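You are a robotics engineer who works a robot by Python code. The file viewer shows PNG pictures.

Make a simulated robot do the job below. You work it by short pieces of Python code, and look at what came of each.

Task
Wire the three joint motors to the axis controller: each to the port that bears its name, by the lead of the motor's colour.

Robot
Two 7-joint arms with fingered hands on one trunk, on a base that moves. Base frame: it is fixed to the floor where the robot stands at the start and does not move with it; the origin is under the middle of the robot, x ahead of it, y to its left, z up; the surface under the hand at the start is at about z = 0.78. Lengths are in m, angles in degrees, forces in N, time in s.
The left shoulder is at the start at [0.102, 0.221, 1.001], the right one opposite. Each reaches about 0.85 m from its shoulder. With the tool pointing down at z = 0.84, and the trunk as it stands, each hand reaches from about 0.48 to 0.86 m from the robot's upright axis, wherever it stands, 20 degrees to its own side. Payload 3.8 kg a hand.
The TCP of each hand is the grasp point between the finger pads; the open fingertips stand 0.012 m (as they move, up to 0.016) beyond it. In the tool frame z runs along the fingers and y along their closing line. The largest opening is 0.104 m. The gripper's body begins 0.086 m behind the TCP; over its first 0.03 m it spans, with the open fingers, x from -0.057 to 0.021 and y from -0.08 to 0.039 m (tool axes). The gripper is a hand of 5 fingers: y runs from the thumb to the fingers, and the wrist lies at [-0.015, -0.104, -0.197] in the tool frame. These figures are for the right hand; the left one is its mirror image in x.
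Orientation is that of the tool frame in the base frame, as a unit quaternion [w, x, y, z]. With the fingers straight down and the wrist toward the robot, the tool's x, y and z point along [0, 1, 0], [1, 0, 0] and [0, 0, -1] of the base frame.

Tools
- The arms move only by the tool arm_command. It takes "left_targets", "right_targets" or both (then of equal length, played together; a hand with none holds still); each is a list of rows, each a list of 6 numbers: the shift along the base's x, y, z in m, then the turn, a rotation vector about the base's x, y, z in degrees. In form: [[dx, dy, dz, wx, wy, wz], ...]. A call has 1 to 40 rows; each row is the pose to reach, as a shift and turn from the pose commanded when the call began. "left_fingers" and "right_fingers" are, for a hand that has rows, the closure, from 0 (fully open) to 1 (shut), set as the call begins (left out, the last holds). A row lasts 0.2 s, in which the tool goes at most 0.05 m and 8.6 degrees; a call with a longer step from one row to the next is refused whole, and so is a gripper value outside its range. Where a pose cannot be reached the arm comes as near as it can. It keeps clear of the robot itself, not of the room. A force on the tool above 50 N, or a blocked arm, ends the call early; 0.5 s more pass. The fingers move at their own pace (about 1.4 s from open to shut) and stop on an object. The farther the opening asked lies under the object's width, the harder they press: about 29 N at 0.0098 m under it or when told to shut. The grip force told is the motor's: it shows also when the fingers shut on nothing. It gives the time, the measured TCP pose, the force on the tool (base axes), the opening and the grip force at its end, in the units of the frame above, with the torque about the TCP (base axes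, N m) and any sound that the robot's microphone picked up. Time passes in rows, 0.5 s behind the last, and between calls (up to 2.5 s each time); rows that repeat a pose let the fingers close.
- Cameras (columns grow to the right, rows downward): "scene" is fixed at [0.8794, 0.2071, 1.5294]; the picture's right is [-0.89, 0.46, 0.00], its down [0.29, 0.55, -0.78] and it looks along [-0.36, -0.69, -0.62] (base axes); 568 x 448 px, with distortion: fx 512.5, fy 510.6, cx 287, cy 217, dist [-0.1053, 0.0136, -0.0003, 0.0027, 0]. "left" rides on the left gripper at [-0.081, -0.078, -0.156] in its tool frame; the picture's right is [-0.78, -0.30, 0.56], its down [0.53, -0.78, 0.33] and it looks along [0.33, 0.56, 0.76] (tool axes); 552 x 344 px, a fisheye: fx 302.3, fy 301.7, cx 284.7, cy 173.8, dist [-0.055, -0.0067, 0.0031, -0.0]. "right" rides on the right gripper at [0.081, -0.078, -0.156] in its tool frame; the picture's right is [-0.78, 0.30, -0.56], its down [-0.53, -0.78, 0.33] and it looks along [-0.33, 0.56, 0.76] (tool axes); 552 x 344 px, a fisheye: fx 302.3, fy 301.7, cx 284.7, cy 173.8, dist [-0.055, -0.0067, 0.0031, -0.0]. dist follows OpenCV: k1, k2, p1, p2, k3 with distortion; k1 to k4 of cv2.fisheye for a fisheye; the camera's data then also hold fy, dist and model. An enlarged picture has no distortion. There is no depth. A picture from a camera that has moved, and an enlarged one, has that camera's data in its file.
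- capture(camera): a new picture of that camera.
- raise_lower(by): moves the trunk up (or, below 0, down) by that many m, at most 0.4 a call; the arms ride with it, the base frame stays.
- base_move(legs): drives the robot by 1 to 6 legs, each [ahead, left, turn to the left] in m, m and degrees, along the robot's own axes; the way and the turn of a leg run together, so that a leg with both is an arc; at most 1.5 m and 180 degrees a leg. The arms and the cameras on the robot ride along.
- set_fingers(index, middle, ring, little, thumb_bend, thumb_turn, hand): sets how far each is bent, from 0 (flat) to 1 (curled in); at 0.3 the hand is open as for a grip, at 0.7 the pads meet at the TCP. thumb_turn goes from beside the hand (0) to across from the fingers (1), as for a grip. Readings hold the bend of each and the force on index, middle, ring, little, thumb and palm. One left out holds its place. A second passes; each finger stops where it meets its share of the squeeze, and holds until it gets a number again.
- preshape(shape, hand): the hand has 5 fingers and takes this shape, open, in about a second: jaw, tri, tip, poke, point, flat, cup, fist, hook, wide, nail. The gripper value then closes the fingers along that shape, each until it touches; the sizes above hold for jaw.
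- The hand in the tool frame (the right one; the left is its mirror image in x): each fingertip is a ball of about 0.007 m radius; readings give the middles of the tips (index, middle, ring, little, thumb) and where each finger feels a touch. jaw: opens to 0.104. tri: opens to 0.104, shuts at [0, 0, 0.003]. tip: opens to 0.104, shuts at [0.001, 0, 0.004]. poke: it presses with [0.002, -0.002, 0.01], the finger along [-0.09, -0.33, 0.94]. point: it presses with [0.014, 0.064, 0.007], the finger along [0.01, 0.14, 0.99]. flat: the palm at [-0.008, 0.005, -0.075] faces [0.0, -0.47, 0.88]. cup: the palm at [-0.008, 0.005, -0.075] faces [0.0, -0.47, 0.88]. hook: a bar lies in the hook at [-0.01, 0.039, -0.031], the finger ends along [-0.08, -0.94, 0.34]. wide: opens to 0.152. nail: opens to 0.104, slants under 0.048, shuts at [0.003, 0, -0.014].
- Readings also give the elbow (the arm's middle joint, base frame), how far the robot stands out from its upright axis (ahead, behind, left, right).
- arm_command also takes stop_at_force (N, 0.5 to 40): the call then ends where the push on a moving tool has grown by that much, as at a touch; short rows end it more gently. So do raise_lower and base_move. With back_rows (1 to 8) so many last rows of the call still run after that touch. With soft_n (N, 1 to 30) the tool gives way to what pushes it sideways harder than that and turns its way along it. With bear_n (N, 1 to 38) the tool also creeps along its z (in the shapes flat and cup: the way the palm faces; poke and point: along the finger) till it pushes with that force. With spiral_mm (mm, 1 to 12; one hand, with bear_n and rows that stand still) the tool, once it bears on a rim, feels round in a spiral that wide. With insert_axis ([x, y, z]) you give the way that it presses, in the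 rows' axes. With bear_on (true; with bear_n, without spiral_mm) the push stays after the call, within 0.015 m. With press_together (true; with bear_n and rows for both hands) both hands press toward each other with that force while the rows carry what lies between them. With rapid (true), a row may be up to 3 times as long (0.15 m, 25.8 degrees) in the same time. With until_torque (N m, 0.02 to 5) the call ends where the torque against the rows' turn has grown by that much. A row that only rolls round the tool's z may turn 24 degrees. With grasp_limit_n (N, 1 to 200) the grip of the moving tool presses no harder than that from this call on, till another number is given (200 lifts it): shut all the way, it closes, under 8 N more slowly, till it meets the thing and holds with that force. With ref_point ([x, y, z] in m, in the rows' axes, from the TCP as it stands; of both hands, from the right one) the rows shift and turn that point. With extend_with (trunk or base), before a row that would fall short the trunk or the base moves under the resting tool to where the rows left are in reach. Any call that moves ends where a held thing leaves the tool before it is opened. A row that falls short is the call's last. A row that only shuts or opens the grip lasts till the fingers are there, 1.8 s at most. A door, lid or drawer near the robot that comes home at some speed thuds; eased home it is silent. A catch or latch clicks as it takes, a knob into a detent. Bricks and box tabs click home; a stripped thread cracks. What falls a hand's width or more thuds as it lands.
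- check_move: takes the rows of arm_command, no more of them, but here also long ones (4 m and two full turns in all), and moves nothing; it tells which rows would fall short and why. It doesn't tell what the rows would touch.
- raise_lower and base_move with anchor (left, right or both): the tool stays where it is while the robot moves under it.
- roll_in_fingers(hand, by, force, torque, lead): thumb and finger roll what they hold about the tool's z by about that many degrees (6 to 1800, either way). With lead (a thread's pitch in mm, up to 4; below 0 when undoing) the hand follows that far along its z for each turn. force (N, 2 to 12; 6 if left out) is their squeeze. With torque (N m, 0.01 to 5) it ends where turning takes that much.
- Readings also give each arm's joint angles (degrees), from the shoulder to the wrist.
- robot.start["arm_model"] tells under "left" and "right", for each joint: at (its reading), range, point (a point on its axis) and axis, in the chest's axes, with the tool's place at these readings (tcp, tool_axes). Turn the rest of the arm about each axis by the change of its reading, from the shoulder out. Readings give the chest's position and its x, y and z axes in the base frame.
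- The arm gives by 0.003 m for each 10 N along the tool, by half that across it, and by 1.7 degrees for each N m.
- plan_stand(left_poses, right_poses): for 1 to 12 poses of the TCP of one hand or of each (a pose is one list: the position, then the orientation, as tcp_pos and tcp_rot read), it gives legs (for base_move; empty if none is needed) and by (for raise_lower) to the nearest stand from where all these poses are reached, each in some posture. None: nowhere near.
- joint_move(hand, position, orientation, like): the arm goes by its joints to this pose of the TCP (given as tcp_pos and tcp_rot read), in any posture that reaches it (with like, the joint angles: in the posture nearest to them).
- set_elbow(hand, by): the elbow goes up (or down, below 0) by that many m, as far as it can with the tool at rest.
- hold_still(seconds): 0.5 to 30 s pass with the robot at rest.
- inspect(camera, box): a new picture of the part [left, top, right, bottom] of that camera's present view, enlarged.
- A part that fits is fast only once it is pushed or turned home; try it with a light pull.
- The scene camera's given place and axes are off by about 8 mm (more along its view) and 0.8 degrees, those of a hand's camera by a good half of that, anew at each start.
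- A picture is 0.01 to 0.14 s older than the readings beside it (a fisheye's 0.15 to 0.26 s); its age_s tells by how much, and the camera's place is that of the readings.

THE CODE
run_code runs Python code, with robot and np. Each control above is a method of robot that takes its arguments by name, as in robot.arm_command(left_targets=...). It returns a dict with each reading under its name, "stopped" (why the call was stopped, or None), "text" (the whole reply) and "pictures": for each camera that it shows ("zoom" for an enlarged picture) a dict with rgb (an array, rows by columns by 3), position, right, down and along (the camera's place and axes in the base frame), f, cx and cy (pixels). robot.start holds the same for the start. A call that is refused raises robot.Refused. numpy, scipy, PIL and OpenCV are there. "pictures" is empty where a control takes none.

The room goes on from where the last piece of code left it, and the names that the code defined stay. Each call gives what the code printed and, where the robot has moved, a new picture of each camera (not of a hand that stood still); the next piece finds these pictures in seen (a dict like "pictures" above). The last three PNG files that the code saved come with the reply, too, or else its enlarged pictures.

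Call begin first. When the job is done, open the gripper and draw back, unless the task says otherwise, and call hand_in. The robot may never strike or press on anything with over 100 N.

Request:
begin()

```text
The code runs in /workdir/runs/start0.
time: 0.0
left_tcp_pos: [0.5915, -0.0309, 1.0596]
left_tcp_rot: [0.0, 0.707, 0.707, 0.0]
left_force: [1.0, -0.6, 1.1]
left_wrist_torque: [-0.03, 0.02, 0.04]
left_grip_width: 0.1039
left_grasp_force: 0.2
left_shape: jaw
left_bend: [0.3, 0.3, 0.3, 0.3, 0.3, 0.97]
left_finger forces: [0.0, 0.1, 0.0, 0.0, 0.0, 0.1]
left_fingertips: [[-0.006, 0.0578, 0.0031], [0.0106, 0.0581, 0.0038], [0.0285, 0.06, 0.0006], [0.0439, 0.0571, -0.0187], [0.0001, -0.0588, 0.0017]]
left_joint angles: [131.7, 13.1, -75.1, 78.1, -106.1, 98.1, -117.9]
left_elbow: [0.367, 0.2583, 1.1215]
right_tcp_pos: [0.4105, -0.4471, 1.1313]
right_tcp_rot: [0.0, 0.707, 0.708, 0.0]
right_force: [-0.5, 0.3, -0.3]
right_wrist_torque: [-0.02, 0.01, -0.04]
right_grip_width: 0.1035
right_grasp_force: 0.2
right_shape: jaw
right_bend: [0.3, 0.3, 0.3, 0.3, 0.3, 0.97]
right_finger forces: [0.0, 0.1, 0.0, 0.0, 0.0, 0.0]
right_fingertips: [[0.0056, 0.058, 0.0027], [-0.0112, 0.0594, 0.004], [-0.0281, 0.0595, -0.0003], [-0.0425, 0.0569, -0.0184], [0.0004, -0.0584, 0.0018]]
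right_joint angles: [46.1, 103.3, 22.7, 97.1, 104.8, -100.6, 12.2]
right_elbow: [0.0887, -0.505, 1.0824]
trunk travel left (down, up): [-0.1, 0.356]
robot x, y, heading: [-0.0024, 0.0004, 0.4]
stands out: [0.667, 0.323, 0.331, 0.567]
chest position: [0.0652, 0.001, 1.0135]
chest axes: [[0.9459, 0.0, -0.3246], [0.0, 1.0, 0.0001], [0.3246, -0.0001, 0.9459]]
at 0 s; pictures: scene, right, left
```

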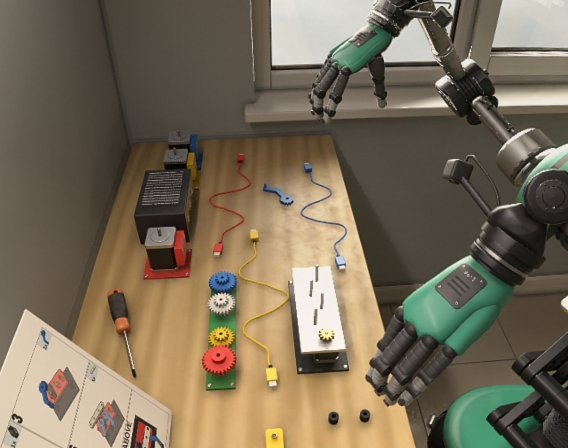

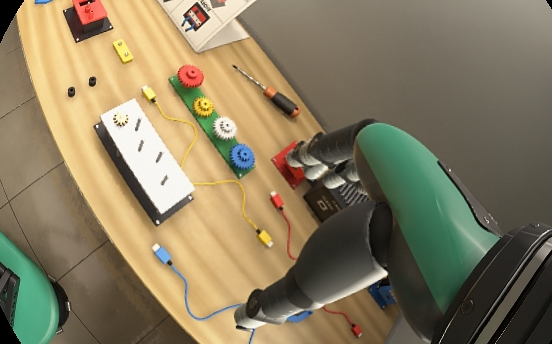

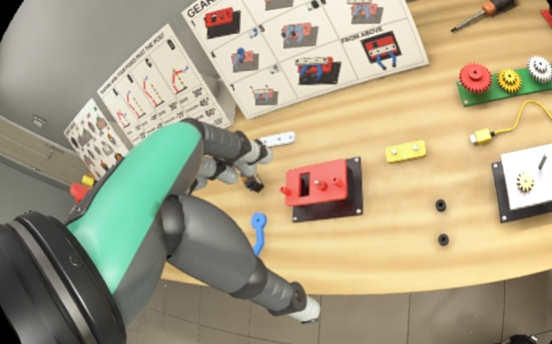

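```python
import numpy as np, cv2
from PIL import Image
print(robot.start.keys())
for k,v in robot.start['pictures'].items():
    print(k,{a:(b if a!='rgb' else b.shape) for a,b in v.items()})
print(robot.start['arm_model'])
r=robot.inspect(camera='scene',box=[120,120,260,290])
Image.fromarray(r['pictures']['zoom']['rgb']).save('z1.png')
print({a:(b if a!='rgb' else b.shape) for a,b in r['pictures']['zoom'].items()})
r=robot.inspect(camera='scene',box=[200,140,360,290])
Image.fromarray(r['pictures']['zoom']['rgb']).save('z2.png')
r=robot.inspect(camera='scene',box=[190,220,360,400])
Image.fromarray(r['pictures']['zoom']['rgb']).save('z3.png')
```

```text
dict_keys(['stopped', 'text', 'time', 'left_tcp_pos', 'left_tcp_rot', 'left_force', 'left_wrist_torque', 'left_grip_width', 'left_grasp_force', 'left_shape', 'left_bend', 'left_finger forces', 'left_fingertips', 'left_joint angles', 'left_elbow', 'right_tcp_pos', 'right_tcp_rot', 'right_force', 'right_wrist_torque', 'right_grip_width', 'right_grasp_force', 'right_shape', 'right_bend', 'right_finger forces', 'right_fingertips', 'right_joint angles', 'right_elbow', 'trunk travel left (down, up)', 'robot x, y, heading', 'stands out', 'chest position', 'chest axes', 'pictures', 'arm_model'])
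scene {'position': array([0.8794, 0.2071, 1.5294]), 'right': array([-0.8857,  0.4643,  0.    ]), 'down': array([ 0.2902,  0.5535, -0.7807]), 'along': array([-0.3625, -0.6914, -0.625 ]), 'f': 512.5, 'cx': 287.0, 'cy': 217.0, 'fy': 510.6, 'dist': array([-0.1053,  0.0136, -0.0003,  0.0027,  0.    ]), 'model': 'radial', 'age_s': 0.072, 'rgb': (448, 568, 3)}
right {'position': array([ 0.3331, -0.3658,  1.2886]), 'right': array([ 0.2957, -0.7756,  0.5577]), 'down': array([-0.7775, -0.5347, -0.3312]), 'along': array([ 0.5552, -0.3357, -0.7611]), 'f': 302.3, 'cx': 284.7, 'cy': 173.8, 'fy': 301.7, 'dist': array([-0.055 , -0.0067,  0.0031, -0.    ]), 'model': 'fisheye', 'age_s': 0.23, 'rgb': (344, 552, 3)}
left {'position': array([ 0.5136, -0.1121,  1.2158]), 'right': array([-0.296 , -0.7759, -0.5572]), 'down': array([-0.7761,  0.5354, -0.3332]), 'along': array([ 0.5567,  0.3338, -0.7607]), 'f': 302.3, 'cx': 284.7, 'cy': 173.8, 'fy': 301.7, 'dist': array([-0.055 , -0.0067,  0.0031, -0.    ]), 'model': 'fisheye', 'age_s': 0.166, 'rgb': (344, 552, 3)}
{'left': {'at': [131.68, 13.1, -75.13, 78.15, -106.11, 98.14, -117.92], 'range': [[-66.0, 170.0], [-23.0, 147.0], [-147.0, 147.0], [2.0, 144.0], [-164.0, 164.0], [-115.0, 115.0], [-172.0, 172.0]], 'point': [[0.0396, 0.1522, 0.0002], [0.0396, 0.2212, 0.0001], [0.1033, 0.2411, 0.0569], [0.2518, 0.2596, 0.1993], [0.2878, 0.1801, 0.2647], [0.3195, -0.015, 0.368], [0.3651, -0.015, 0.3372]], 'axis': [[0.0, -1.0, 0.0001], [-0.6652, 0.0001, 0.7466], [-0.7272, -0.2267, -0.6479], [0.6864, -0.2501, -0.6829], [-0.1423, 0.8747, -0.4634], [0.4947, 0.4683, 0.7321], [-0.8285, 0.0, 0.5599]], 'slides': [False, False, False, False, False, False, False], 'tcp': [0.4824, -0.03, 0.2154], 'tool_axes': [[-0.0001, 1.0, -0.0001], [0.9458, 0.0001, 0.3247], [0.3247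, -0.0001, -0.9458]]}, 'right': {'at': [46.14, 103.28, 22.73, 97.09, 104.81, -100.62, 12.23], 'range': [[-66.0, 170.0], [-23.0, 147.0], [-147.0, 147.0], [2.0, 144.0], [-164.0, 164.0], [-115.0, 115.0], [-172.0, 172.0]], 'point': [[0.0396, -0.152, 0.0002], [0.0396, -0.221, 0.0002], [0.0251, -0.3062, 0.0141], [0.0021, -0.5026, 0.0741], [0.039, -0.5089, 0.1765], [0.1249, -0.4625, 0.377], [0.1705, -0.4625, 0.3462]], 'axis': [[0.0, -1.0, 0.0001], [-0.6927, -0.0001, -0.7213], [-0.1657, -0.9732, 0.1592], [-0.9151, 0.2119, 0.3431], [0.3853, 0.2083, 0.899], [0.1188, -0.9773, 0.1756], [0.8284, 0.0001, -0.5601]], 'slides': [False, False, False, False, False, False, False], 'tcp': [0.2877, -0.4475, 0.2243], 'tool_axes': [[-0.0001, 1.0, -0.0001], [0.9459, 0.0002, 0.3245], [0.3245, -0.0001, -0.9459]]}}
{'position': array([0.8794, 0.2071, 1.5294]), 'right': array([-0.8857,  0.4643,  0.    ]), 'down': array([ 0.2902,  0.5535, -0.7807]), 'along': array([-0.3625, -0.6914, -0.625 ]), 'f': 1319.8, 'cx': 537.7, 'cy': 254.9, 'age_s': 0.072, 'rgb': (447, 568, 3)}
at 0 s; pictures: z1.png, z2.png, z3.png
```

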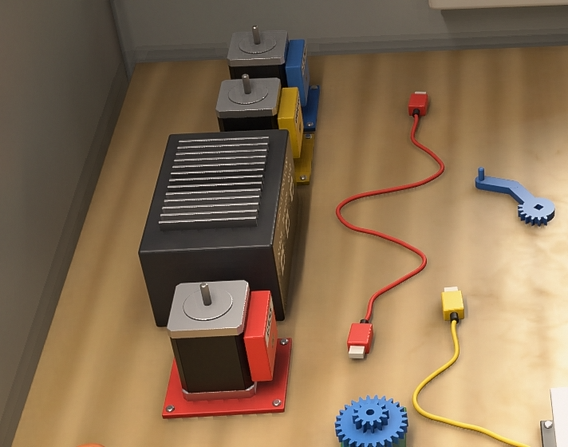

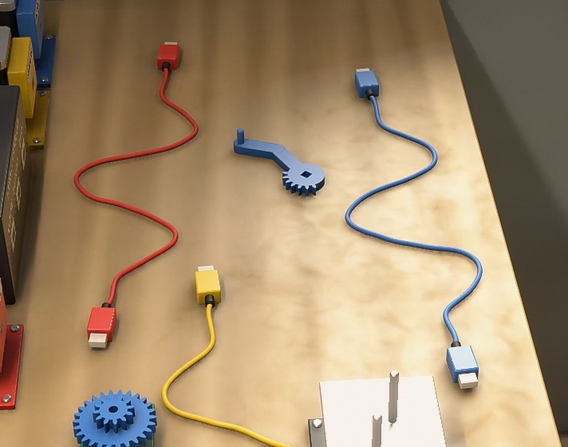

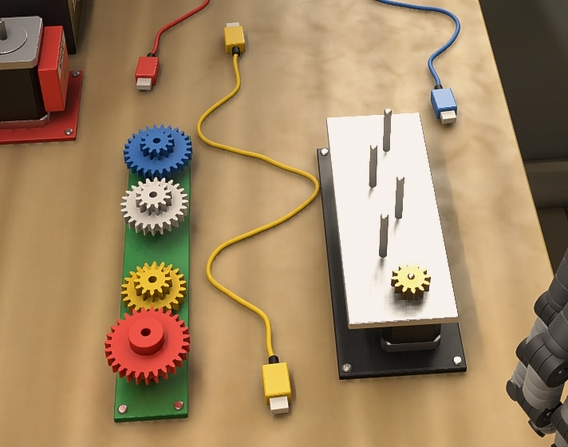

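```python
from scipy.spatial.transform import Rotation as Rot
np.set_printoptions(precision=4,suppress=True,linewidth=150)
def ray(p,u,v):
    f=p['f'];fy=p.get('fy',f)
    K=np.array([[f,0,p['cx']],[0,fy,p['cy']],[0,0,1.]])
    m=p.get('model')
    pt=np.array([[[u,v]]],float)
    if m=='fisheye': x,y=cv2.fisheye.undistortPoints(pt,K,np.array(p['dist'],float))[0,0]
    elif m=='radial': x,y=cv2.undistortPoints(pt,K,np.array(p['dist'],float))[0,0]
    else: x,y=(u-p['cx'])/f,(v-p['cy'])/fy
    d=np.array(p['along'])+x*np.array(p['right'])+y*np.array(p['down'])
    return np.array(p['position']),d/np.linalg.norm(d)
def onz(p,u,v,z=0.78):
    o,d=ray(p,u,v);return o+d*(z-o[2])/d[2]
def onplane(p,u,v,P,n):
    o,d=ray(p,u,v);n=np.array(n,float);return o+d*((np.array(P)-o)@n)/(d@n)
def proj(p,X):
    X=np.array(X,float)-p['position']
    c=np.array([X@p['right'],X@p['down'],X@p['along']])
    f=p['f'];fy=p.get('fy',f)
    K=np.array([[f,0,p['cx']],[0,fy,p['cy']],[0,0,1.]])
    m=p.get('model')
    if m=='fisheye': return cv2.fisheye.projectPoints(c.reshape(1,1,3),np.zeros(3),np.zeros(3),K,np.array(p['dist'],float))[0].ravel()
    if m=='radial': return cv2.projectPoints(c.reshape(1,1,3),np.zeros(3),np.zeros(3),K,np.array(p['dist'],float))[0].ravel()
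    return np.array([f*c[0]/c[2]+p['cx'],fy*c[1]/c[2]+p['cy']])
def tri(obs):
    A=np.zeros((3,3));b=np.zeros(3);R=[]
    for p,u,v in obs:
        o,d=ray(p,u,v);M=np.eye(3)-np.outer(d,d);A+=M;b+=M@o;R.append((o,M))
    X=np.linalg.solve(A,b)
    return X,[round(float(np.linalg.norm(M@(X-o))),4) for o,M in R]
S0=robot.start['pictures']
s=S0['scene']
for n,(u,v) in dict(redA=(241,158),redB=(218,249),yelA=(254,235),yelB=(271,376),bluA=(308,167),bluB=(341,262),crank=(285,200),
   redplate_fr=(190,277),redplate_fl=(144,278),redplate_br=(192,252),ctrl_nr=(190,243),ctrl_fr=(194,200),yelplate=(199,192),bluplate=(202,168),tablecornerR=(330,135),tablecornerL=(133,144),edge=(400,380),gearbase=(207,390),gb2=(235,389),gbx1=(297,373),gbx2=(349,371),gbx3=(290,281)).items():
    print(n,onz(s,u,v,0.78))
print(tri([(s,218,249),(S0['right'],277,200)]),tri([(s,271,376),(S0['right'],149,93),(S0['left'],483,136)]),tri([(s,341,262),(S0['right'],161,253)]))
```

```text
redA [ 0.4359 -0.9107  0.78  ]
redB [ 0.6297 -0.5926  0.78  ]
yelA [ 0.5404 -0.5989  0.78  ]
yelB [ 0.6703 -0.2507  0.78  ]
bluA [ 0.2957 -0.7857  0.78  ]
bluB [ 0.4147 -0.4339  0.78  ]
crank [ 0.4181 -0.6832  0.78  ]
redplate_fr [ 0.7129 -0.5393  0.78  ]
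redplate_fl [ 0.799  -0.5801  0.78  ]
redplate_br [ 0.6836 -0.6097  0.78  ]
ctrl_nr [ 0.6776 -0.6398  0.78  ]
ctrl_fr [ 0.6158 -0.7872  0.78  ]
yelplate [ 0.5933 -0.8133  0.78  ]
bluplate [ 0.5484 -0.9137  0.78  ]
tablecornerR [ 0.1534 -0.9059  0.78  ]
tablecornerL [ 0.6825 -1.1297  0.78  ]
edge [ 0.4814 -0.1413  0.78  ]
gearbase [ 0.7773 -0.2747  0.78  ]
gb2 [ 0.7349 -0.2553  0.78  ]
gbx1 [ 0.6283 -0.2356  0.78  ]
gbx2 [ 0.5476 -0.1975  0.78  ]
gbx3 [ 0.5361 -0.4347  0.78  ]
(array([ 0.6319, -0.5907,  0.7847]), [0.0024, 0.0024]) (array([ 0.6738, -0.2492,  0.7866]), [0.0029, 0.0013, 0.0021]) (array([ 0.4206, -0.428 ,  0.7883]), [0.0013, 0.0013])
at 0 s; pictures: none, as the robot has not moved
```

```python
TH=np.radians(-23.2)
U=np.array([np.cos(TH),np.sin(TH),0]);V=np.array([-np.sin(TH),np.cos(TH),0]);Z=np.array([0,0,1.])
TB=np.c_[U,V,Z]
def T2B(p): return TB@np.array(p,float)
def B2T(p): return TB.T@np.array(p,float)
def q2R(q): q=np.array(q,float);return Rot.from_quat([q[1],q[2],q[3],q[0]]).as_matrix()
def R2q(R): q=Rot.from_matrix(R).as_quat();return [float(q[3]),float(q[0]),float(q[1]),float(q[2])]
def Rz(a): return Rot.from_euler('z',a,degrees=True).as_matrix()
def Ry(a): return Rot.from_euler('y',a,degrees=True).as_matrix()
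def Rx(a): return Rot.from_euler('x',a,degrees=True).as_matrix()
R0=np.array([[0,1,0],[1,0,0],[0,0,-1.]]).T
last=dict(robot.start)
def upd(r):
    for k,v in r.items():
        if k!='pictures': last[k]=v
    return r
def pose(h): return np.array(last[h+'_tcp_pos'],float),q2R(last[h+'_tcp_rot'])
def rows_to(p0,Ra,p1,Rb,step=0.04,astep=7.,nmin=1):
    rv=Rot.from_matrix(Rb@Ra.T).as_rotvec(degrees=True);d=np.array(p1)-p0
    n=max(nmin,int(np.ceil(np.linalg.norm(d)/step)),int(np.ceil(np.linalg.norm(rv)/astep)))
    return [list(map(float,np.r_[d*i/n,rv*i/n])) for i in range(1,n+1)]
def st(h):
    p,R=pose(h)
    print(h,'T',B2T(p),'x',B2T(R[:,0]),'z',B2T(R[:,2]),'F',B2T(last[h+'_force']).round(1),'w',last[h+'_grip_width'],'g',last[h+'_grasp_force'],'elb',B2T(last[h+'_elbow']),'J',last[h+'_joint angles'])
def chk(h,p,R):
    p0,Ra=pose(h)
    r=robot.check_move(**{h+'_targets':rows_to(p0,Ra,p,R)});print(r['text']);return r
def move(h,p,R=None,step=0.04,astep=7.,fingers=None,quiet=False,nmin=1,**kw):
    p0,Ra=pose(h)
    if R is None:R=Ra
    rows=rows_to(p0,Ra,p,R,step,astep,nmin)
    if fingers is not None: kw[h+'_fingers']=fingers
    r=upd(robot.arm_command(**{h+'_targets':rows},**kw))
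    if r['stopped']:print('STOPPED',r['stopped'])
    if not quiet: st(h)
    return r
st('left');st('right')
Rv=TB@Ry(-25)@R0
print(B2T(Rv@np.array([-0.33,0.56,0.76])))
r=chk('right',T2B([0.62,-0.40,1.03]),Rv)
```

```text
left T [0.5558 0.2046 1.0596] x [-0.3939  0.9191  0.    ] z [ 0.  0. -1.] F [ 1.2 -0.2  1.1] w 0.1039 g 0.2 elb [0.2356 0.382  1.1215] J [131.7, 13.1, -75.1, 78.1, -106.1, 98.1, -117.9]
right T [ 0.5534 -0.2492  1.1313] x [-0.3952  0.9186  0.    ] z [ 0.  0. -1.] F [-0.6  0.1 -0.3] w 0.1035 g 0.2 elb [ 0.2805 -0.4292  1.0824] J [46.1, 103.3, 22.7, 97.1, 104.8, -100.6, 12.2]
[ 0.8287 -0.33   -0.4521]
every row is in reach
right fingertips at the last pose, as now bent (base frame): [[0.463, -0.628, 1.053], [0.457, -0.644, 1.053], [0.449, -0.659, 1.056], [0.434, -0.669, 1.073], [0.363, -0.592, 1.005]]
at 0 s; pictures: scene
```

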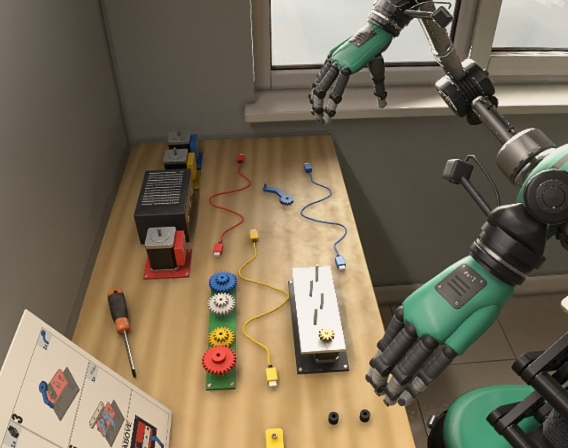

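```python
Rv=TB@Rz(-35)@Ry(-25)@R0
p=T2B([0.62,-0.50,1.02])
r=chk('right',p,Rv)
r=move('right',p,Rv)
print(r['text'])
```

```text
every row is in reach
right fingertips at the last pose, as now bent (base frame): [[0.405, -0.747, 1.043], [0.391, -0.757, 1.043], [0.376, -0.765, 1.046], [0.358, -0.764, 1.063], [0.344, -0.66, 0.995]]
right T [ 0.6185 -0.5013  1.021 ] x [ 0.5746  0.8184 -0.0016] z [ 0.3429 -0.2426 -0.9075] F [-0.5 -0.6  0.3] w 0.1039 g 0.0 elb [ 0.3155 -0.3816  0.8647] J [27.5, 56.0, 58.2, 109.6, 20.2, -97.7, 12.8]
time: 2.4
left_tcp_pos: [0.5915, -0.0309, 1.0601]
left_tcp_rot: [0.0, 0.707, 0.707, 0.0]
left_force: [-0.3, -0.1, 0.7]
left_wrist_torque: [-0.02, -0.02, -0.01]
left_grip_width: 0.1039
left_grasp_force: 0.1
left_shape: jaw
left_bend: [0.3, 0.3, 0.3, 0.3, 0.3, 0.97]
left_finger forces: [0.0, 0.1, 0.1, 0.1, 0.0, 0.0]
left_fingertips: [[-0.006, 0.0578, 0.0031], [0.0106, 0.0581, 0.0038], [0.0285, 0.06, 0.0006], [0.0439, 0.0571, -0.0187], [0.0001, -0.0588, 0.0017]]
left_joint angles: [131.4, 13.0, -74.6, 78.0, -106.5, 98.5, -118.1]
left_elbow: [0.3682, 0.2605, 1.1198]
right_tcp_pos: [0.371, -0.7044, 1.021]
right_tcp_rot: [0.207, 0.939, 0.267, 0.058]
right_force: [-0.7, -0.3, 0.3]
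right_wrist_torque: [0.03, 0.01, -0.01]
right_grip_width: 0.1039
right_grasp_force: 0.0
right_shape: jaw
right_bend: [0.3, 0.3, 0.3, 0.3, 0.3, 0.97]
right_finger forces: [0.0, 0.1, 0.0, 0.0, 0.0, 0.1]
right_fingertips: [[0.0056, 0.058, 0.0027], [-0.0112, 0.0594, 0.004], [-0.0281, 0.0595, -0.0003], [-0.0425, 0.0569, -0.0184], [0.0004, -0.0584, 0.0018]]
right_joint angles: [27.5, 56.0, 58.2, 109.6, 20.2, -97.7, 12.8]
right_elbow: [0.1397, -0.475, 0.8647]
right joints allow a turn about the tool's z of: [180.0, -180.0]
trunk travel left (down, up): [-0.1, 0.356]
robot x, y, heading: [-0.0024, 0.0004, 0.4]
stands out: [0.667, 0.323, 0.331, 0.776]
chest position: [0.0653, 0.001, 1.0133]
chest axes: [[0.9457, 0.0, -0.3249], [0.0, 1.0, 0.0001], [0.3249, -0.0001, 0.9457]]
at 2 s; pictures: scene, right
```

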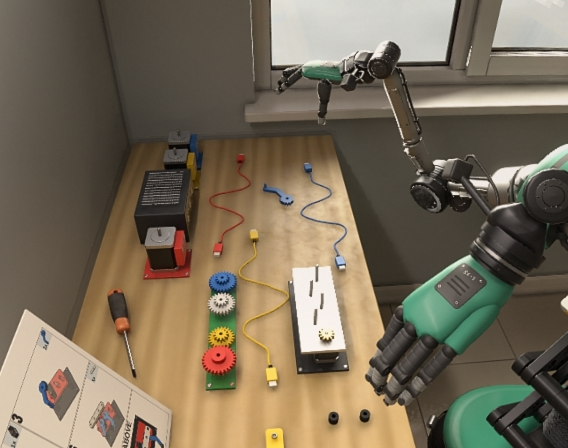

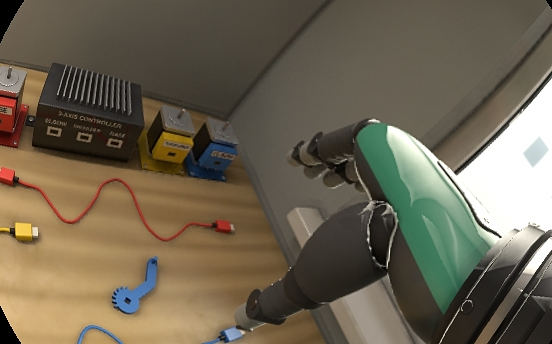

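```python
def zoom(cam,box,name=None):
    r=robot.inspect(camera=cam,box=[int(round(b)) for b in box]);p=r['pictures']['zoom']
    if name: Image.fromarray(p['rgb']).save(name)
    return p
def zoomat(cam,pic,X,w=92,name=None):
    u,v=proj(pic,X);H,W=pic['rgb'].shape[:2];h=w*H/W
    l=np.clip(u-w/2,0,W-w);t=np.clip(v-h/2,0,H-h)
    return zoom(cam,[l,t,l+w,t+h],name)
P1=dict(seen)
a1=zoom('right',[35,95,140,160],'z1.png')
a2=zoom('right',[135,110,245,185],'z2.png')
a3=zoom('right',[0,70,100,150],'z3.png')
for a in (a1,a2,a3):print({k:v for k,v in a.items() if k!='rgb'})
```

```text
{'position': array([ 0.3689, -0.5458,  1.1287]), 'right': array([-0.6423, -0.4362,  0.6302]), 'down': array([-0.7517,  0.1982, -0.629 ]), 'along': array([ 0.1495, -0.8777, -0.4552]), 'f': 788.4, 'cx': 967.7, 'cy': 448.6, 'age_s': 0.256}
{'position': array([ 0.3689, -0.5458,  1.1287]), 'right': array([-0.6423, -0.4362,  0.6302]), 'down': array([-0.7517,  0.1982, -0.629 ]), 'along': array([ 0.1495, -0.8777, -0.4552]), 'f': 1287.0, 'cx': 722.0, 'cy': 403.3, 'age_s': 0.256}
{'position': array([ 0.3689, -0.5458,  1.1287]), 'right': array([-0.6423, -0.4362,  0.6302]), 'down': array([-0.7517,  0.1982, -0.629 ]), 'along': array([ 0.1495, -0.8777, -0.4552]), 'f': 543.6, 'cx': 945.2, 'cy': 473.8, 'age_s': 0.256}
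at 2 s; pictures: z1.png, z2.png, z3.png
```

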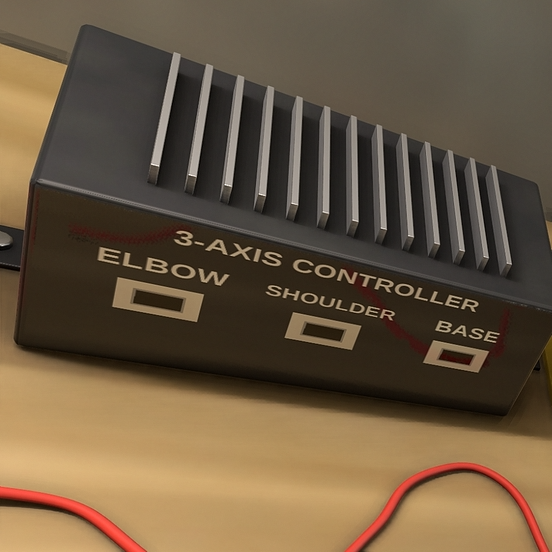

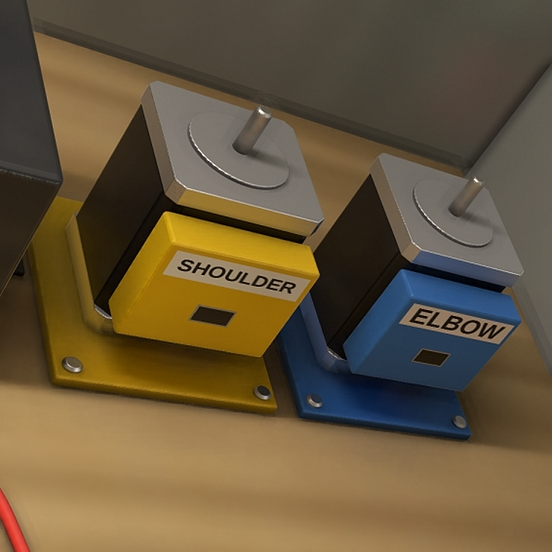

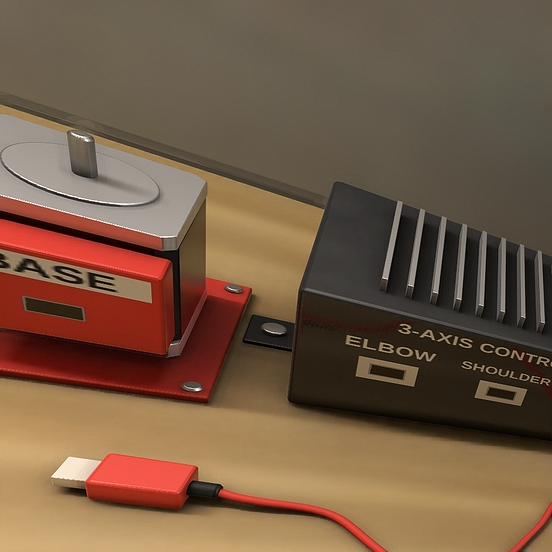

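```python
def grip(h,c,n=4,**kw):
    r=upd(robot.arm_command(**{h+'_targets':[[0]*6]*n,h+'_fingers':c},**kw))
    if r['stopped']:print('STOPPED',r['stopped'])
    print(h,'c',c,'w',r[h+'_grip_width'],'g',r[h+'_grasp_force'],'ff',r[h+'_finger forces'],'bend',r[h+'_bend'],'\n  tips',r[h+'_fingertips'])
    return r
ims=[]
for sh in ['tri','tip','nail']:
    r=upd(robot.preshape(shape=sh,hand='right'));print(sh,r['right_fingertips'],r['right_bend'])
    grip('right',0.65)
    r=grip('right',0.82)
    a=zoom('scene',[260,30,400,140]);b=robot.capture(camera='right')['pictures']['right']
    im=np.zeros((448,568+552,3),np.uint8);im[:a['rgb'].shape[0],:a['rgb'].shape[1]]=a['rgb'][:448];im[:344,568:]=b['rgb']
    Image.fromarray(im).save(sh+'.png')
```

```text
tri [[0.0078, 0.0581, 0.0027], [-0.0093, 0.0591, 0.0045], [-0.0248, -0.0073, -0.0525], [-0.0361, -0.0088, -0.0553], [0.0004, -0.0584, 0.0018]] [0.31, 0.3, 0.93, 0.92, 0.3, 0.97]
right c 0.65 w 0.0365 g 0.1 ff [0.0, 0.0, 0.1, 0.0, 0.0, 0.0] bend [0.56, 0.56, 0.95, 0.96, 0.56, 1.0] 
  tips [[0.0094, 0.0261, 0.004], [-0.0088, 0.0249, 0.0033], [-0.0255, -0.0066, -0.0549], [-0.0361, -0.008, -0.0623], [-0.0006, -0.0253, 0.0032]]
right c 0.82 w 0.0202 g 0.1 ff [0.1, 0.1, 0.0, 0.0, 0.0, 0.0] bend [0.63, 0.63, 0.95, 0.96, 0.62, 1.0] 
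  tips [[0.0087, 0.0171, 0.0035], [-0.0095, 0.0161, 0.004], [-0.0255, -0.0066, -0.0549], [-0.0367, -0.0078, -0.0613], [-0.0002, -0.0172, 0.0031]]
tip [[0.0013, 0.0581, 0.0024], [-0.0089, -0.0033, -0.0428], [-0.0255, -0.0066, -0.0549], [-0.0367, -0.0078, -0.0613], [-0.0005, -0.0584, 0.002]] [0.3, 0.91, 0.95, 0.96, 0.33, 0.97]
right c 0.65 w 0.0349 g 0.0 ff [0.0, 0.0, 0.0, 0.1, 0.0, 0.0] bend [0.55, 0.93, 0.95, 0.96, 0.57, 1.0] 
  tips [[0.0002, 0.0251, 0.0034], [-0.0086, -0.0037, -0.0471], [-0.0255, -0.0066, -0.0549], [-0.0361, -0.0078, -0.0616], [-0.0008, -0.0262, 0.0029]]
right c 0.82 w 0.0211 g 0.0 ff [0.0, 0.0, 0.0, 0.1, 0.0, 0.0] bend [0.63, 0.93, 0.95, 0.96, 0.62, 1.0] 
  tips [[0.0009, 0.0163, 0.0043], [-0.0094, -0.0033, -0.048], [-0.0255, -0.0066, -0.0549], [-0.0361, -0.0078, -0.0616], [0.0004, -0.0177, 0.0033]]
nail [[0.0002, 0.0574, 0.0033], [-0.0094, -0.0033, -0.048], [-0.0255, -0.0066, -0.0549], [-0.0361, -0.0078, -0.0616], [0.0003, -0.0582, 0.0022]] [0.31, 0.93, 0.95, 0.96, 0.3, 0.97]
right c 0.65 w 0.0357 g 0.0 ff [0.0, 0.0, 0.0, 0.0, 0.1, 0.0] bend [0.68, 0.93, 0.95, 0.96, 0.47, 1.0] 
  tips [[0.0028, 0.0249, -0.0136], [-0.0094, -0.0033, -0.048], [-0.0255, -0.0066, -0.0549], [-0.0367, -0.0076, -0.061], [0.0014, -0.0264, -0.0154]]
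right c 0.82 w 0.0181 g 0.0 ff [0.0, 0.0, 0.1, 0.0, 0.1, 0.0] bend [0.72, 0.93, 0.95, 0.96, 0.5, 1.0] 
  tips [[0.0031, 0.0174, -0.0126], [-0.0094, -0.0033, -0.048], [-0.0255, -0.0066, -0.0549], [-0.0361, -0.0079, -0.062], [0.0017, -0.0167, -0.0149]]
at 16 s; pictures: scene, right, tri.png, tip.png, nail.png
```

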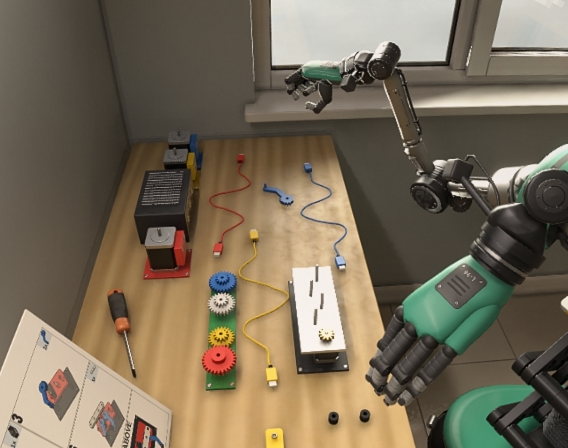

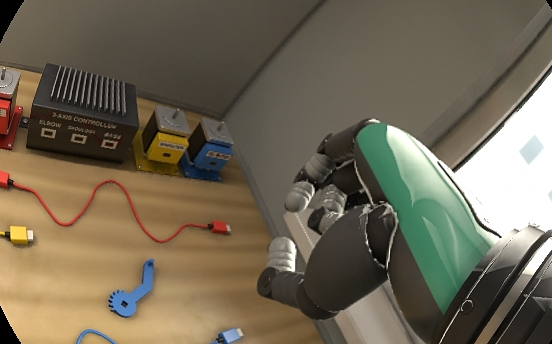

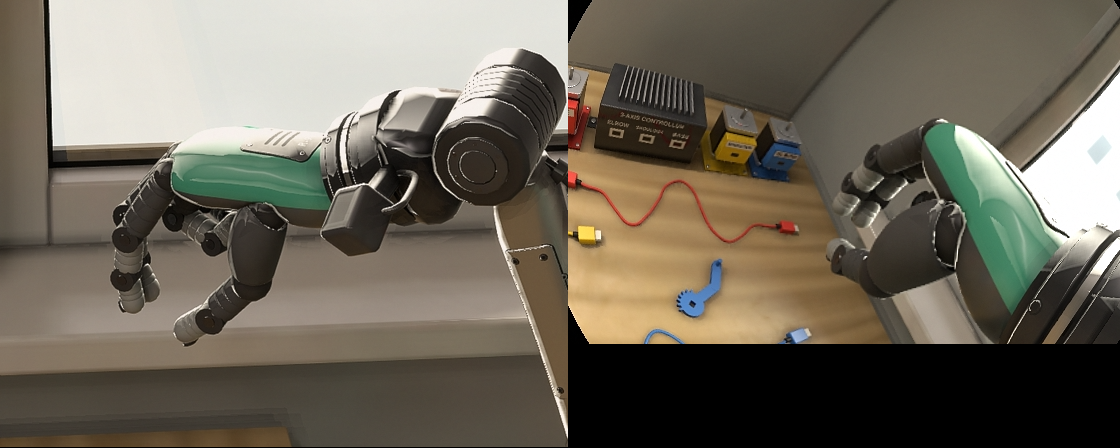

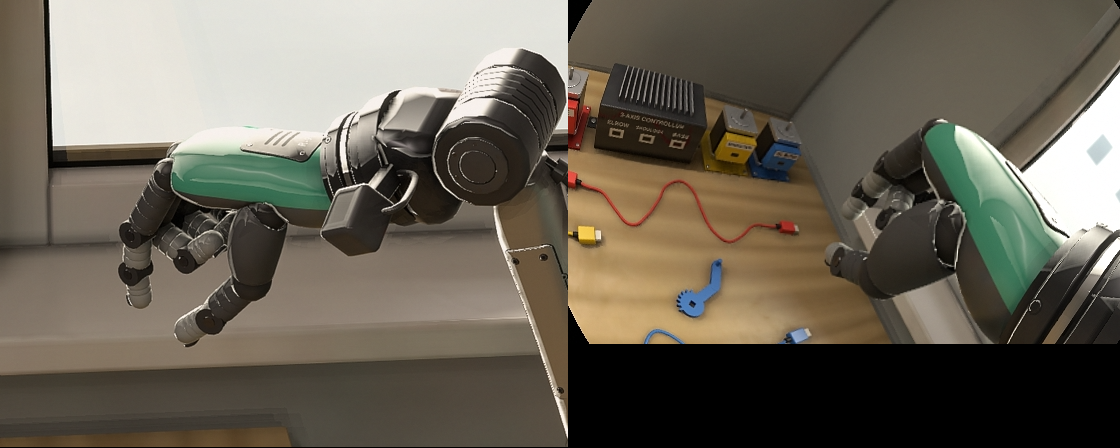

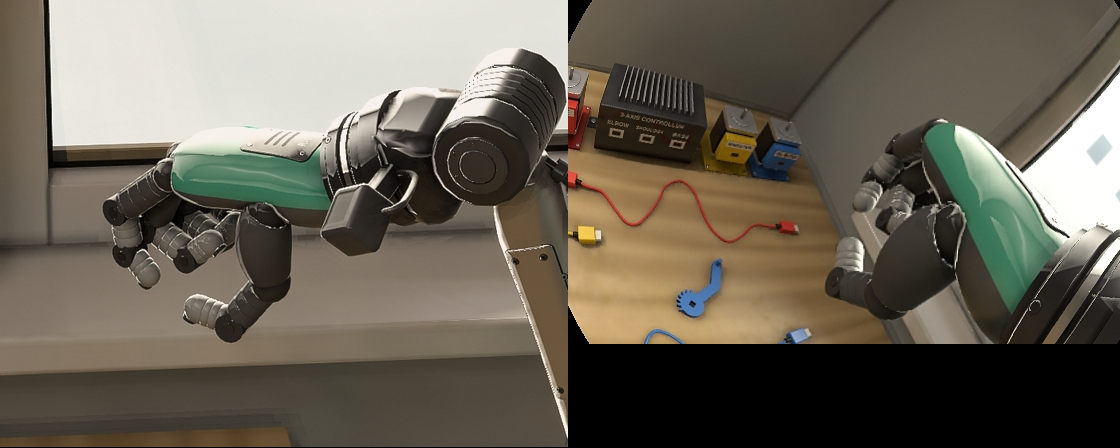

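```python
upd(robot.preshape(shape='tri',hand='right'))
def Rt(yaw,tilt=0,h='right',roll=0):
    # yaw about vertical from natural pose; tilt: fingers lean toward index side (plug direction)
    s=1 if h=='right' else -1
    return TB@Rz(yaw)@R0@Ry(s*tilt)@Rx(roll)
def PP(p,R): return list(map(float,T2B(p)))+R2q(R)
def legs2T(r):
    return r['text']
print(B2T(Rt(-90,15)[:,2]),B2T(Rt(-90,15)[:,0]),B2T(Rt(90,15,'left')[:,2]))
ins=[PP([0.87,v,0.81],Rt(-90)) for v in (-0.25,-0.4,-0.56,-0.66)]
pB=[PP([0.812,-0.297,0.79],Rt(0)),PP([0.715,0.034,0.79],Rt(0)),PP([0.552,-0.235,0.79],Rt(0))]
pA=[PP([0.759,-0.665,0.79],Rt(-180)),PP([0.733,-0.337,0.79],Rt(-180)),PP([0.581,-0.606,0.79],Rt(-180))]
for n,ps in dict(ins=ins,insB=ins+pB,A=pA,all=ins+pB+pA).items():
    print(n,robot.plan_stand(right_poses=ps)['text'])
insL=[PP([0.87,v,0.81],Rt(90,0,'left')) for v in (-0.35,-0.45,-0.56)]
pAL=[PP([0.759,-0.665,0.79],Rt(0)),PP([0.733,-0.337,0.79],Rt(0)),PP([0.581,-0.606,0.79],Rt(0))]
for n,ps in dict(insL=insL,AL=pAL,all=insL+pAL).items():
    print(n,robot.plan_stand(left_poses=ps)['text'])
```

```text
[ 0.2588  0.     -0.9659] [0.9659 0.     0.2588] [ 0.2588 -0.     -0.9659]
ins legs: [[0.225, -0.225, 0.0]]
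by: 0.0
insB legs: [[0.15, -0.3, 0.0], [0.0, 0.0, 30.0]]
by: 0.2
A legs: [[0.15, -0.3, 0.0]]
by: 0.0
all legs: [[0.075, -0.45, 0.0], [0.0, 0.0, 30.0]]
by: 0.1
insL legs: [[0.075, -0.525, 0.0], [0.0, 0.0, -60.0]]
by: 0.0
AL legs: [[0.0, -0.525, 0.0], [0.0, 0.0, -30.0]]
by: 0.0
all legs: [[0.0, -0.45, 0.0], [0.0, 0.0, -90.0]]
by: 0.1
at 17 s; pictures: scene, right
```

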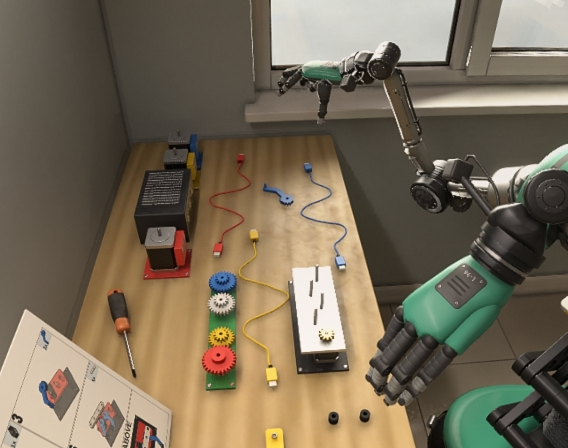

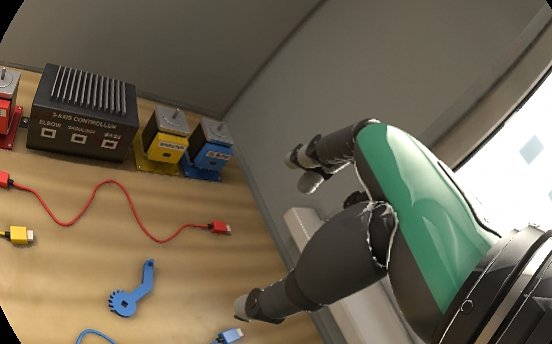

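```python
from scipy.optimize import least_squares
AM=robot.start['arm_model']
def rotm(ax,a):
    x,y,z=ax;c=np.cos(a);s=np.sin(a);C=1-c
    return np.array([[c+x*x*C,x*y*C-z*s,x*z*C+y*s],[y*x*C+z*s,c+y*y*C,y*z*C-x*s],[z*x*C-y*s,z*y*C+x*s,c+z*z*C]])
AMn={h:dict(at=np.array(AM[h]['at']),rng=np.array(AM[h]['range']),pt=np.array(AM[h]['point']),ax=np.array([np.array(a)/np.linalg.norm(a) for a in AM[h]['axis']]),tcp=np.array(AM[h]['tcp']),R=np.array(AM[h]['tool_axes']).T) for h in AM}
def fk(h,q):
    m=AMn[h];R=np.eye(3);t=np.zeros(3);pts=[];axs=[]
    for i in range(7):
        pts.append(R@m['pt'][i]+t);axs.append(R@m['ax'][i])
        Ri=rotm(m['ax'][i],np.radians(q[i]-m['at'][i]));ti=m['pt'][i]-Ri@m['pt'][i]
        t=R@ti+t;R=R@Ri
    return R@m['tcp']+t,R@m['R'],np.array(pts),np.array(axs)
def chest(): return np.array(last['chest position']),np.array(last['chest axes']).T
c,Rc=chest()
for h in ('left','right'):
    p,R,pts,_=fk(h,last[h+'_joint angles']);print(c+Rc@p-pose(h)[0],Rot.from_matrix(Rc@R@pose(h)[1].T).as_rotvec(degrees=True),c+Rc@pts[3],last[h+'_elbow'])
def chest_at(u,v,hd,z=1.0135,pitch=18.95,fx=0.0653):
    Rb=TB@Rz(hd);return T2B([u,v,0])+Rb@np.array([fx,0,z]),Rb@Ry(pitch)
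def ik(h,p,R,ch,q0,iters=60):
    c,Rc=ch;pt=Rc.T@(p-c);Rg=Rc.T@R;m=AMn[h];q=np.array(q0,float)
    lo=m['rng'][:,0]+3;hi=m['rng'][:,1]-3
    for it in range(iters):
        pp,RR,pts,axs=fk(h,q)
        e=np.r_[pt-pp,0.3*Rot.from_matrix(Rg@RR.T).as_rotvec()]
        if np.linalg.norm(e)<3e-4: break
        J=np.r_[np.cross(axs,pp-pts).T,0.3*axs.T]
        for k in range(3):
            dq=J.T@np.linalg.solve(J@J.T+1e-3*np.eye(6),e)
            bad=((q<=lo+1e-6)&(dq<0))|((q>=hi-1e-6)&(dq>0))
            if not bad.any():break
            J=J.copy();J[:,bad]=0
        dq=np.degrees(dq);dq*=min(1,25/max(1e-9,np.abs(dq).max()))
        q=np.clip(q+dq,lo,hi)
    return q,np.linalg.norm(e),B2T(c+Rc@pts[3])
def sols(h,p,R,ch,n=20,seed=0):
    rg=np.random.default_rng(seed);m=AMn[h];out=[]
    for i in range(n):
        q,e,el=ik(h,p,R,ch,rg.uniform(m['rng'][:,0],m['rng'][:,1]))
        if e<1e-3: out.append((q,el,np.minimum(q-m['rng'][:,0],m['rng'][:,1]-q).min()))
    return out
import time;t0=time.time()
ch=chest_at(0.17,-0.2,10,z=1.1)
for n,(p,R) in dict(insred=([0.87,-0.25,0.81],Rt(-90)),insblue=([0.87,-0.66,0.81],Rt(-90)),redB=([0.812,-0.297,0.79],Rt(0)),redA=([0.759,-0.665,0.79],Rt(-180)),yelA=([0.733,-0.337,0.79],Rt(-180))).items():
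    S=sols('right',T2B(p),R,ch);S.sort(key=lambda s:-s[2]);print(n,len(S))
    for s_ in S[:5]:print('   ',s_[0].round(),s_[1].round(2),round(s_[2]))
print(time.time()-t0)
```

```text
[-0.0003  0.0016  0.001 ] [ 0.0111  0.0398 -0.0431] [0.3688 0.2597 1.119 ] [0.3688, 0.2593, 1.1178]
[ 0.0004  0.001  -0.0007] [-0.1158 -0.0173 -0.0038] [ 0.1395 -0.4762  0.8621] [0.1387, -0.4752, 0.866]
insred 8
    [ 110.    3. -117.   37.  -95.  100.  -48.] [ 0.6  -0.34  1.08] 15
    [ 107.    4. -108.   37.   76. -103.  132.] [ 0.6  -0.34  1.07] 12
    [ 105.    4. -102.   37.   70. -105.  131.] [ 0.6  -0.34  1.06] 10
    [ 100.    5.  -88.   37. -125.  109.  -51.] [ 0.59 -0.34  1.04] 6
    [ 100.    5.  -85.   37. -127.  109.  -51.] [ 0.59 -0.34  1.04] 6
insblue 12
    [  84.   -0.   60.   57.   98.   76. -126.] [ 0.58 -0.38  0.98] 23
    [  84.   -0.   60.   57.   98.   76. -126.] [ 0.58 -0.38  0.98] 23
    [ 109.   -3.  107.   57. -133.  -54.   62.] [ 0.6  -0.36  1.08] 20
    [  68.   20.   18.   57.  143.   96. -114.] [ 0.55 -0.47  0.93] 19
    [  66.   29.    2.   57.  -18. -100.   74.] [ 0.54 -0.51  0.94] 15
redB 7
    [ 117.   52. -116.  106.   50.  -58.   82.] [ 0.54 -0.57  1.1 ] 31
    [ 39.   7.  -7. 106.  -1. -90.  17.] [ 0.44 -0.41  0.82] 25
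    [  80.   53.  -72.  106. -141.   72. -114.] [ 0.52 -0.58  1.  ] 23
    [  61.   46.  -49.  106. -149.   79. -124.] [ 0.5  -0.57  0.94] 15
    [ 136.   41. -141.  106.   56.  -46.   94.] [ 0.55 -0.54  1.17] 6
redA 9
    [103.  20. 107.  28.  57. 107. -39.] [ 0.59 -0.48  1.05] 8
    [103.  19. 106.  28.  58. 108. -39.] [ 0.59 -0.48  1.05] 7
    [ 103.   19.  106.   28. -122. -108.  141.] [ 0.59 -0.48  1.05] 7
    [101.  19. 101.  28.  63. 109. -40.] [ 0.59 -0.47  1.05] 6
    [ 112.   44. -143.   28.  -51.  106.  -15.] [ 0.56 -0.55  1.08] 4
yelA 3
    [ 120.   32. -129.   70.  -45.   94.   34.] [ 0.59 -0.49  1.12] 18
    [ 127.   26. -144.   70.  -33.   89.   28.] [ 0.59 -0.46  1.15] 3
    [  93.   38.  -81.   70.  104. -112. -135.] [ 0.57 -0.51  1.02] 3
4.760989665985107
at 17 s; pictures: none, as the robot has not moved
```

```python
r=upd(robot.raise_lower(by=0.1));print(r['stopped'],r['chest position'],r['chest axes'],r['stands out'],r['trunk travel left (down, up)']);st('left');st('right')
```

```text
None [0.0204, 0.0003, 1.1271] [[0.9849, 0.0001, -0.1733], [0.0, 1.0, 0.0003], [0.1733, -0.0003, 0.9849]] [0.668, 0.323, 0.318, 0.768] [-0.2, 0.256]
left T [0.5557 0.2044 1.158 ] x [-0.3939  0.9191 -0.0028] z [-0.0015 -0.0037 -1.    ] F [-0.1 -0.5  0. ] w 0.1039 g 0.1 elb [0.2028 0.3544 1.2396] J [124.2, 11.0, -82.8, 69.7, -103.1, 90.0, -122.0]
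right T [ 0.6201 -0.5007  1.1195] x [ 0.5748  0.8183 -0.0027] z [ 0.3451 -0.2454 -0.9059] F [-0.1  1.2  0. ] w 0.0997 g 0.1 elb [ 0.3179 -0.3575  0.9669] J [34.1, 48.4, 46.3, 106.5, 8.1, -95.6, 7.9]
at 19 s; pictures: scene, right, left
```

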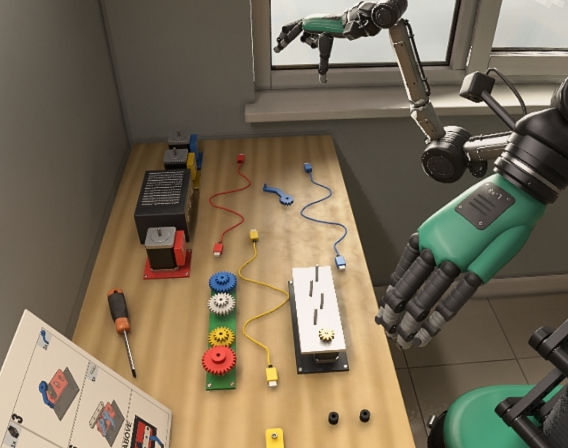

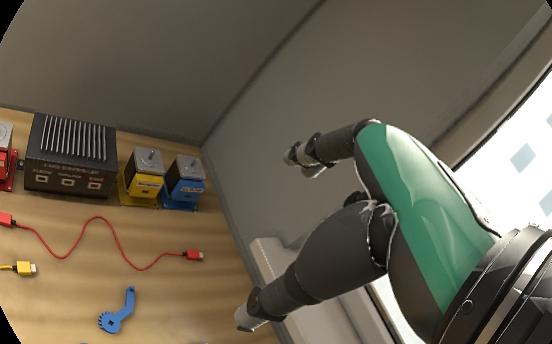

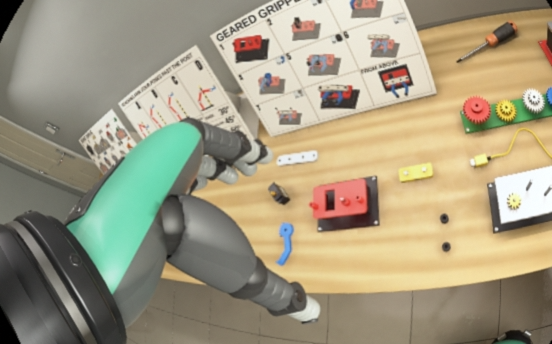

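```python
P2=dict(seen)
print('sill',B2T(tri([(P2['scene'],246,103),(P2['right'],251,240)])[0]),tri([(P2['scene'],246,103),(P2['right'],251,240)])[1])
print('corner',B2T(onz(P2['right'],206,151)),B2T(onz(P2['right'],262,320)),B2T(onz(P2['scene'],133,144)),B2T(onz(P2['scene'],330,135)))
W=dict(insred=([0.87,-0.25,0.81],Rt(-90)),insC=([0.86,-0.4,0.81],Rt(-90)),insblue=([0.87,-0.66,0.81],Rt(-90)),redB=([0.812,-0.297,0.79],Rt(0)),yelB=([0.715,0.034,0.79],Rt(0)),bluB=([0.552,-0.235,0.79],Rt(0)),redA=([0.759,-0.665,0.79],Rt(-180)),yelA=([0.733,-0.337,0.79],Rt(-180)),bluA=([0.581,-0.606,0.79],Rt(-180)))
def best(h,p,R,ch,seeds):
    b=None;m=AMn[h]
    for q0 in seeds:
        q,e,el=ik(h,p,R,ch,q0,40)
        if e<1e-3:
            mg=np.minimum(q-m['rng'][:,0],m['rng'][:,1]-q).min()
            if b is None or mg>b[2]: b=(q,el,mg)
    return b
seeds=[[110,25,-110,60,-90,90,-40],[80,30,-70,70,-130,85,-80],[115,35,-128,60,-50,95,10]]
for (u,v,hd) in [(0.15,-0.2,10),(0.2,-0.2,10),(0.2,-0.25,23),(0.2,-0.3,23),(0.2,-0.15,0),(0.2,-0.2,-10),(0.25,-0.2,0),(0.25,-0.25,10),(0.17,-0.3,10)]:
    ch=chest_at(u,v,hd,z=1.127,pitch=10,fx=0.0204)
    out=[]
    for n,(p,R) in W.items():
        b=best('right',T2B(p),R,ch,seeds);out.append(n+':'+('--' if b is None else '%d/e%d/%.2f'%(b[2],b[0][3],b[1][1])))
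    print(u,v,hd,' '.join(out))
```

```text
sill [ 0.7307 -0.6877  0.924 ] [0.0117, 0.0117]
corner [ 1.0664 -0.7972  0.78  ] [ 0.6114 -0.7581  0.78  ] [ 1.0723 -0.7695  0.78  ] [ 0.4979 -0.7722  0.78  ]
0.15 -0.2 10 insred:-- insC:22/e24/-0.39 insblue:-- redB:25/e87/-0.55 yelB:14/e55/-0.29 bluB:7/e136/-0.52 redA:-- yelA:12/e33/-0.41 bluA:13/e86/-0.66
0.2 -0.2 10 insred:-- insC:23/e58/-0.46 insblue:25/e49/-0.57 redB:21/e100/-0.58 yelB:17/e68/-0.30 bluB:-- redA:-- yelA:17/e61/-0.47 bluA:12/e98/-0.68
0.2 -0.25 23 insred:15/e43/-0.36 insC:20/e73/-0.50 insblue:21/e70/-0.64 redB:20/e109/-0.60 yelB:20/e70/-0.28 bluB:-- redA:11/e52/-0.63 yelA:19/e75/-0.54 bluA:21/e110/-0.71
0.2 -0.3 23 insred:9/e11/-0.32 insC:18/e67/-0.51 insblue:18/e73/-0.66 redB:19/e105/-0.61 yelB:13/e52/-0.30 bluB:7/e136/-0.41 redA:11/e60/-0.68 yelA:19/e71/-0.55 bluA:21/e114/-0.76
0.2 -0.15 0 insred:-- insC:26/e41/-0.41 insblue:-- redB:24/e92/-0.54 yelB:14/e70/-0.30 bluB:-- redA:-- yelA:15/e45/-0.42 bluA:13/e85/-0.64
0.2 -0.2 -10 insred:-- insC:-- insblue:-- redB:26/e78/-0.52 yelB:-- bluB:14/e129/-0.52 redA:-- yelA:-- bluA:13/e80/-0.67
0.25 -0.2 0 insred:6/e19/-0.31 insC:21/e62/-0.48 insblue:23/e57/-0.59 redB:21/e102/-0.56 yelB:5/e67/-0.30 bluB:-- redA:11/e30/-0.57 yelA:19/e65/-0.49 bluA:14/e102/-0.70
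0.25 -0.25 10 insred:14/e37/-0.35 insC:19/e72/-0.51 insblue:20/e74/-0.65 redB:19/e108/-0.58 yelB:7/e62/-0.31 bluB:3/e140/-0.40 redA:11/e59/-0.66 yelA:19/e75/-0.55 bluA:15/e114/-0.74
0.17 -0.3 10 insred:-- insC:-- insblue:25/e41/-0.60 redB:24/e84/-0.56 yelB:-- bluB:19/e124/-0.50 redA:-- yelA:12/e30/-0.46 bluA:17/e99/-0.75
at 19 s; pictures: none, as the robot has not moved
```

```python
p=T2B([0.33,0.36,1.05]);R=Rt(-25,0,'left')
chk('left',p,R)
S=sols('left',p,R,chest(),12)
for s_ in S:print(s_[0].round(),s_[1].round(2),round(s_[2]))
print(ik('left',p,R,chest(),last['left_joint angles']))
p=T2B([0.52,-0.15,1.05]);R=Rt(-30)
S=sols('right',p,R,chest(),20)
for s_ in S:print(s_[0].round(),s_[1].round(2),round(s_[2]))
```

```text
left hand would fall short: row 8 (row 8: joint 7 at its end (1 is at the shoulder); short by 0.023 m and 4.0 degrees; another posture of the arm reaches the last pose; with extend_with the robot looks for a place from which the rows are in reach)
left fingertips at the last pose, as now bent (base frame): [[0.479, 0.155, 1.05], [0.492, 0.165, 1.049], [0.505, 0.176, 1.053], [0.514, 0.188, 1.072], [0.405, 0.246, 1.051]]
[ -4. 116.  28. 121. -56.  51. 169.] [-0.08  0.49  1.25] 3
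[ -4. 116.  28. 121. -56.  51. 169.] [-0.08  0.49  1.25] 3
[  8. 141.   6. 121. 161. -36. -38.] [-0.07  0.41  1.35] 3
[  3. 124.  17. 121. 135. -44. -18.] [-0.08  0.46  1.29] 23
(array([  71.8861,   64.4423,  -33.6338,  124.8111,  -90.0046,   86.4035, -169.    ]), np.float64(0.032400593447157774), array([-0.0089,  0.5162,  1.076 ]))
[  4. 112.  25. 130. -98.  95. -82.] [ 0.28 -0.41  1.24] 14
[ -38.  101.   72.  130. -107.  109.  -85.] [ 0.31 -0.41  1.17] 6
[ 10. 119.  17. 130. -94.  89. -81.] [ 0.27 -0.4   1.27] 14
[ 17. 143.   3. 130. -80.  66. -82.] [ 0.21 -0.34  1.36] 4
[ 14. 126.  12. 130.  90. -82.  99.] [ 0.25 -0.39  1.3 ] 14
[ 122.   80.  -88.  130.   70. -112.   94.] [ 0.32 -0.41  1.15] 3
[ 167.   76. -135.  130.   77. -103.   96.] [ 0.3  -0.41  1.2 ] 3
at 19 s; pictures: scene
```

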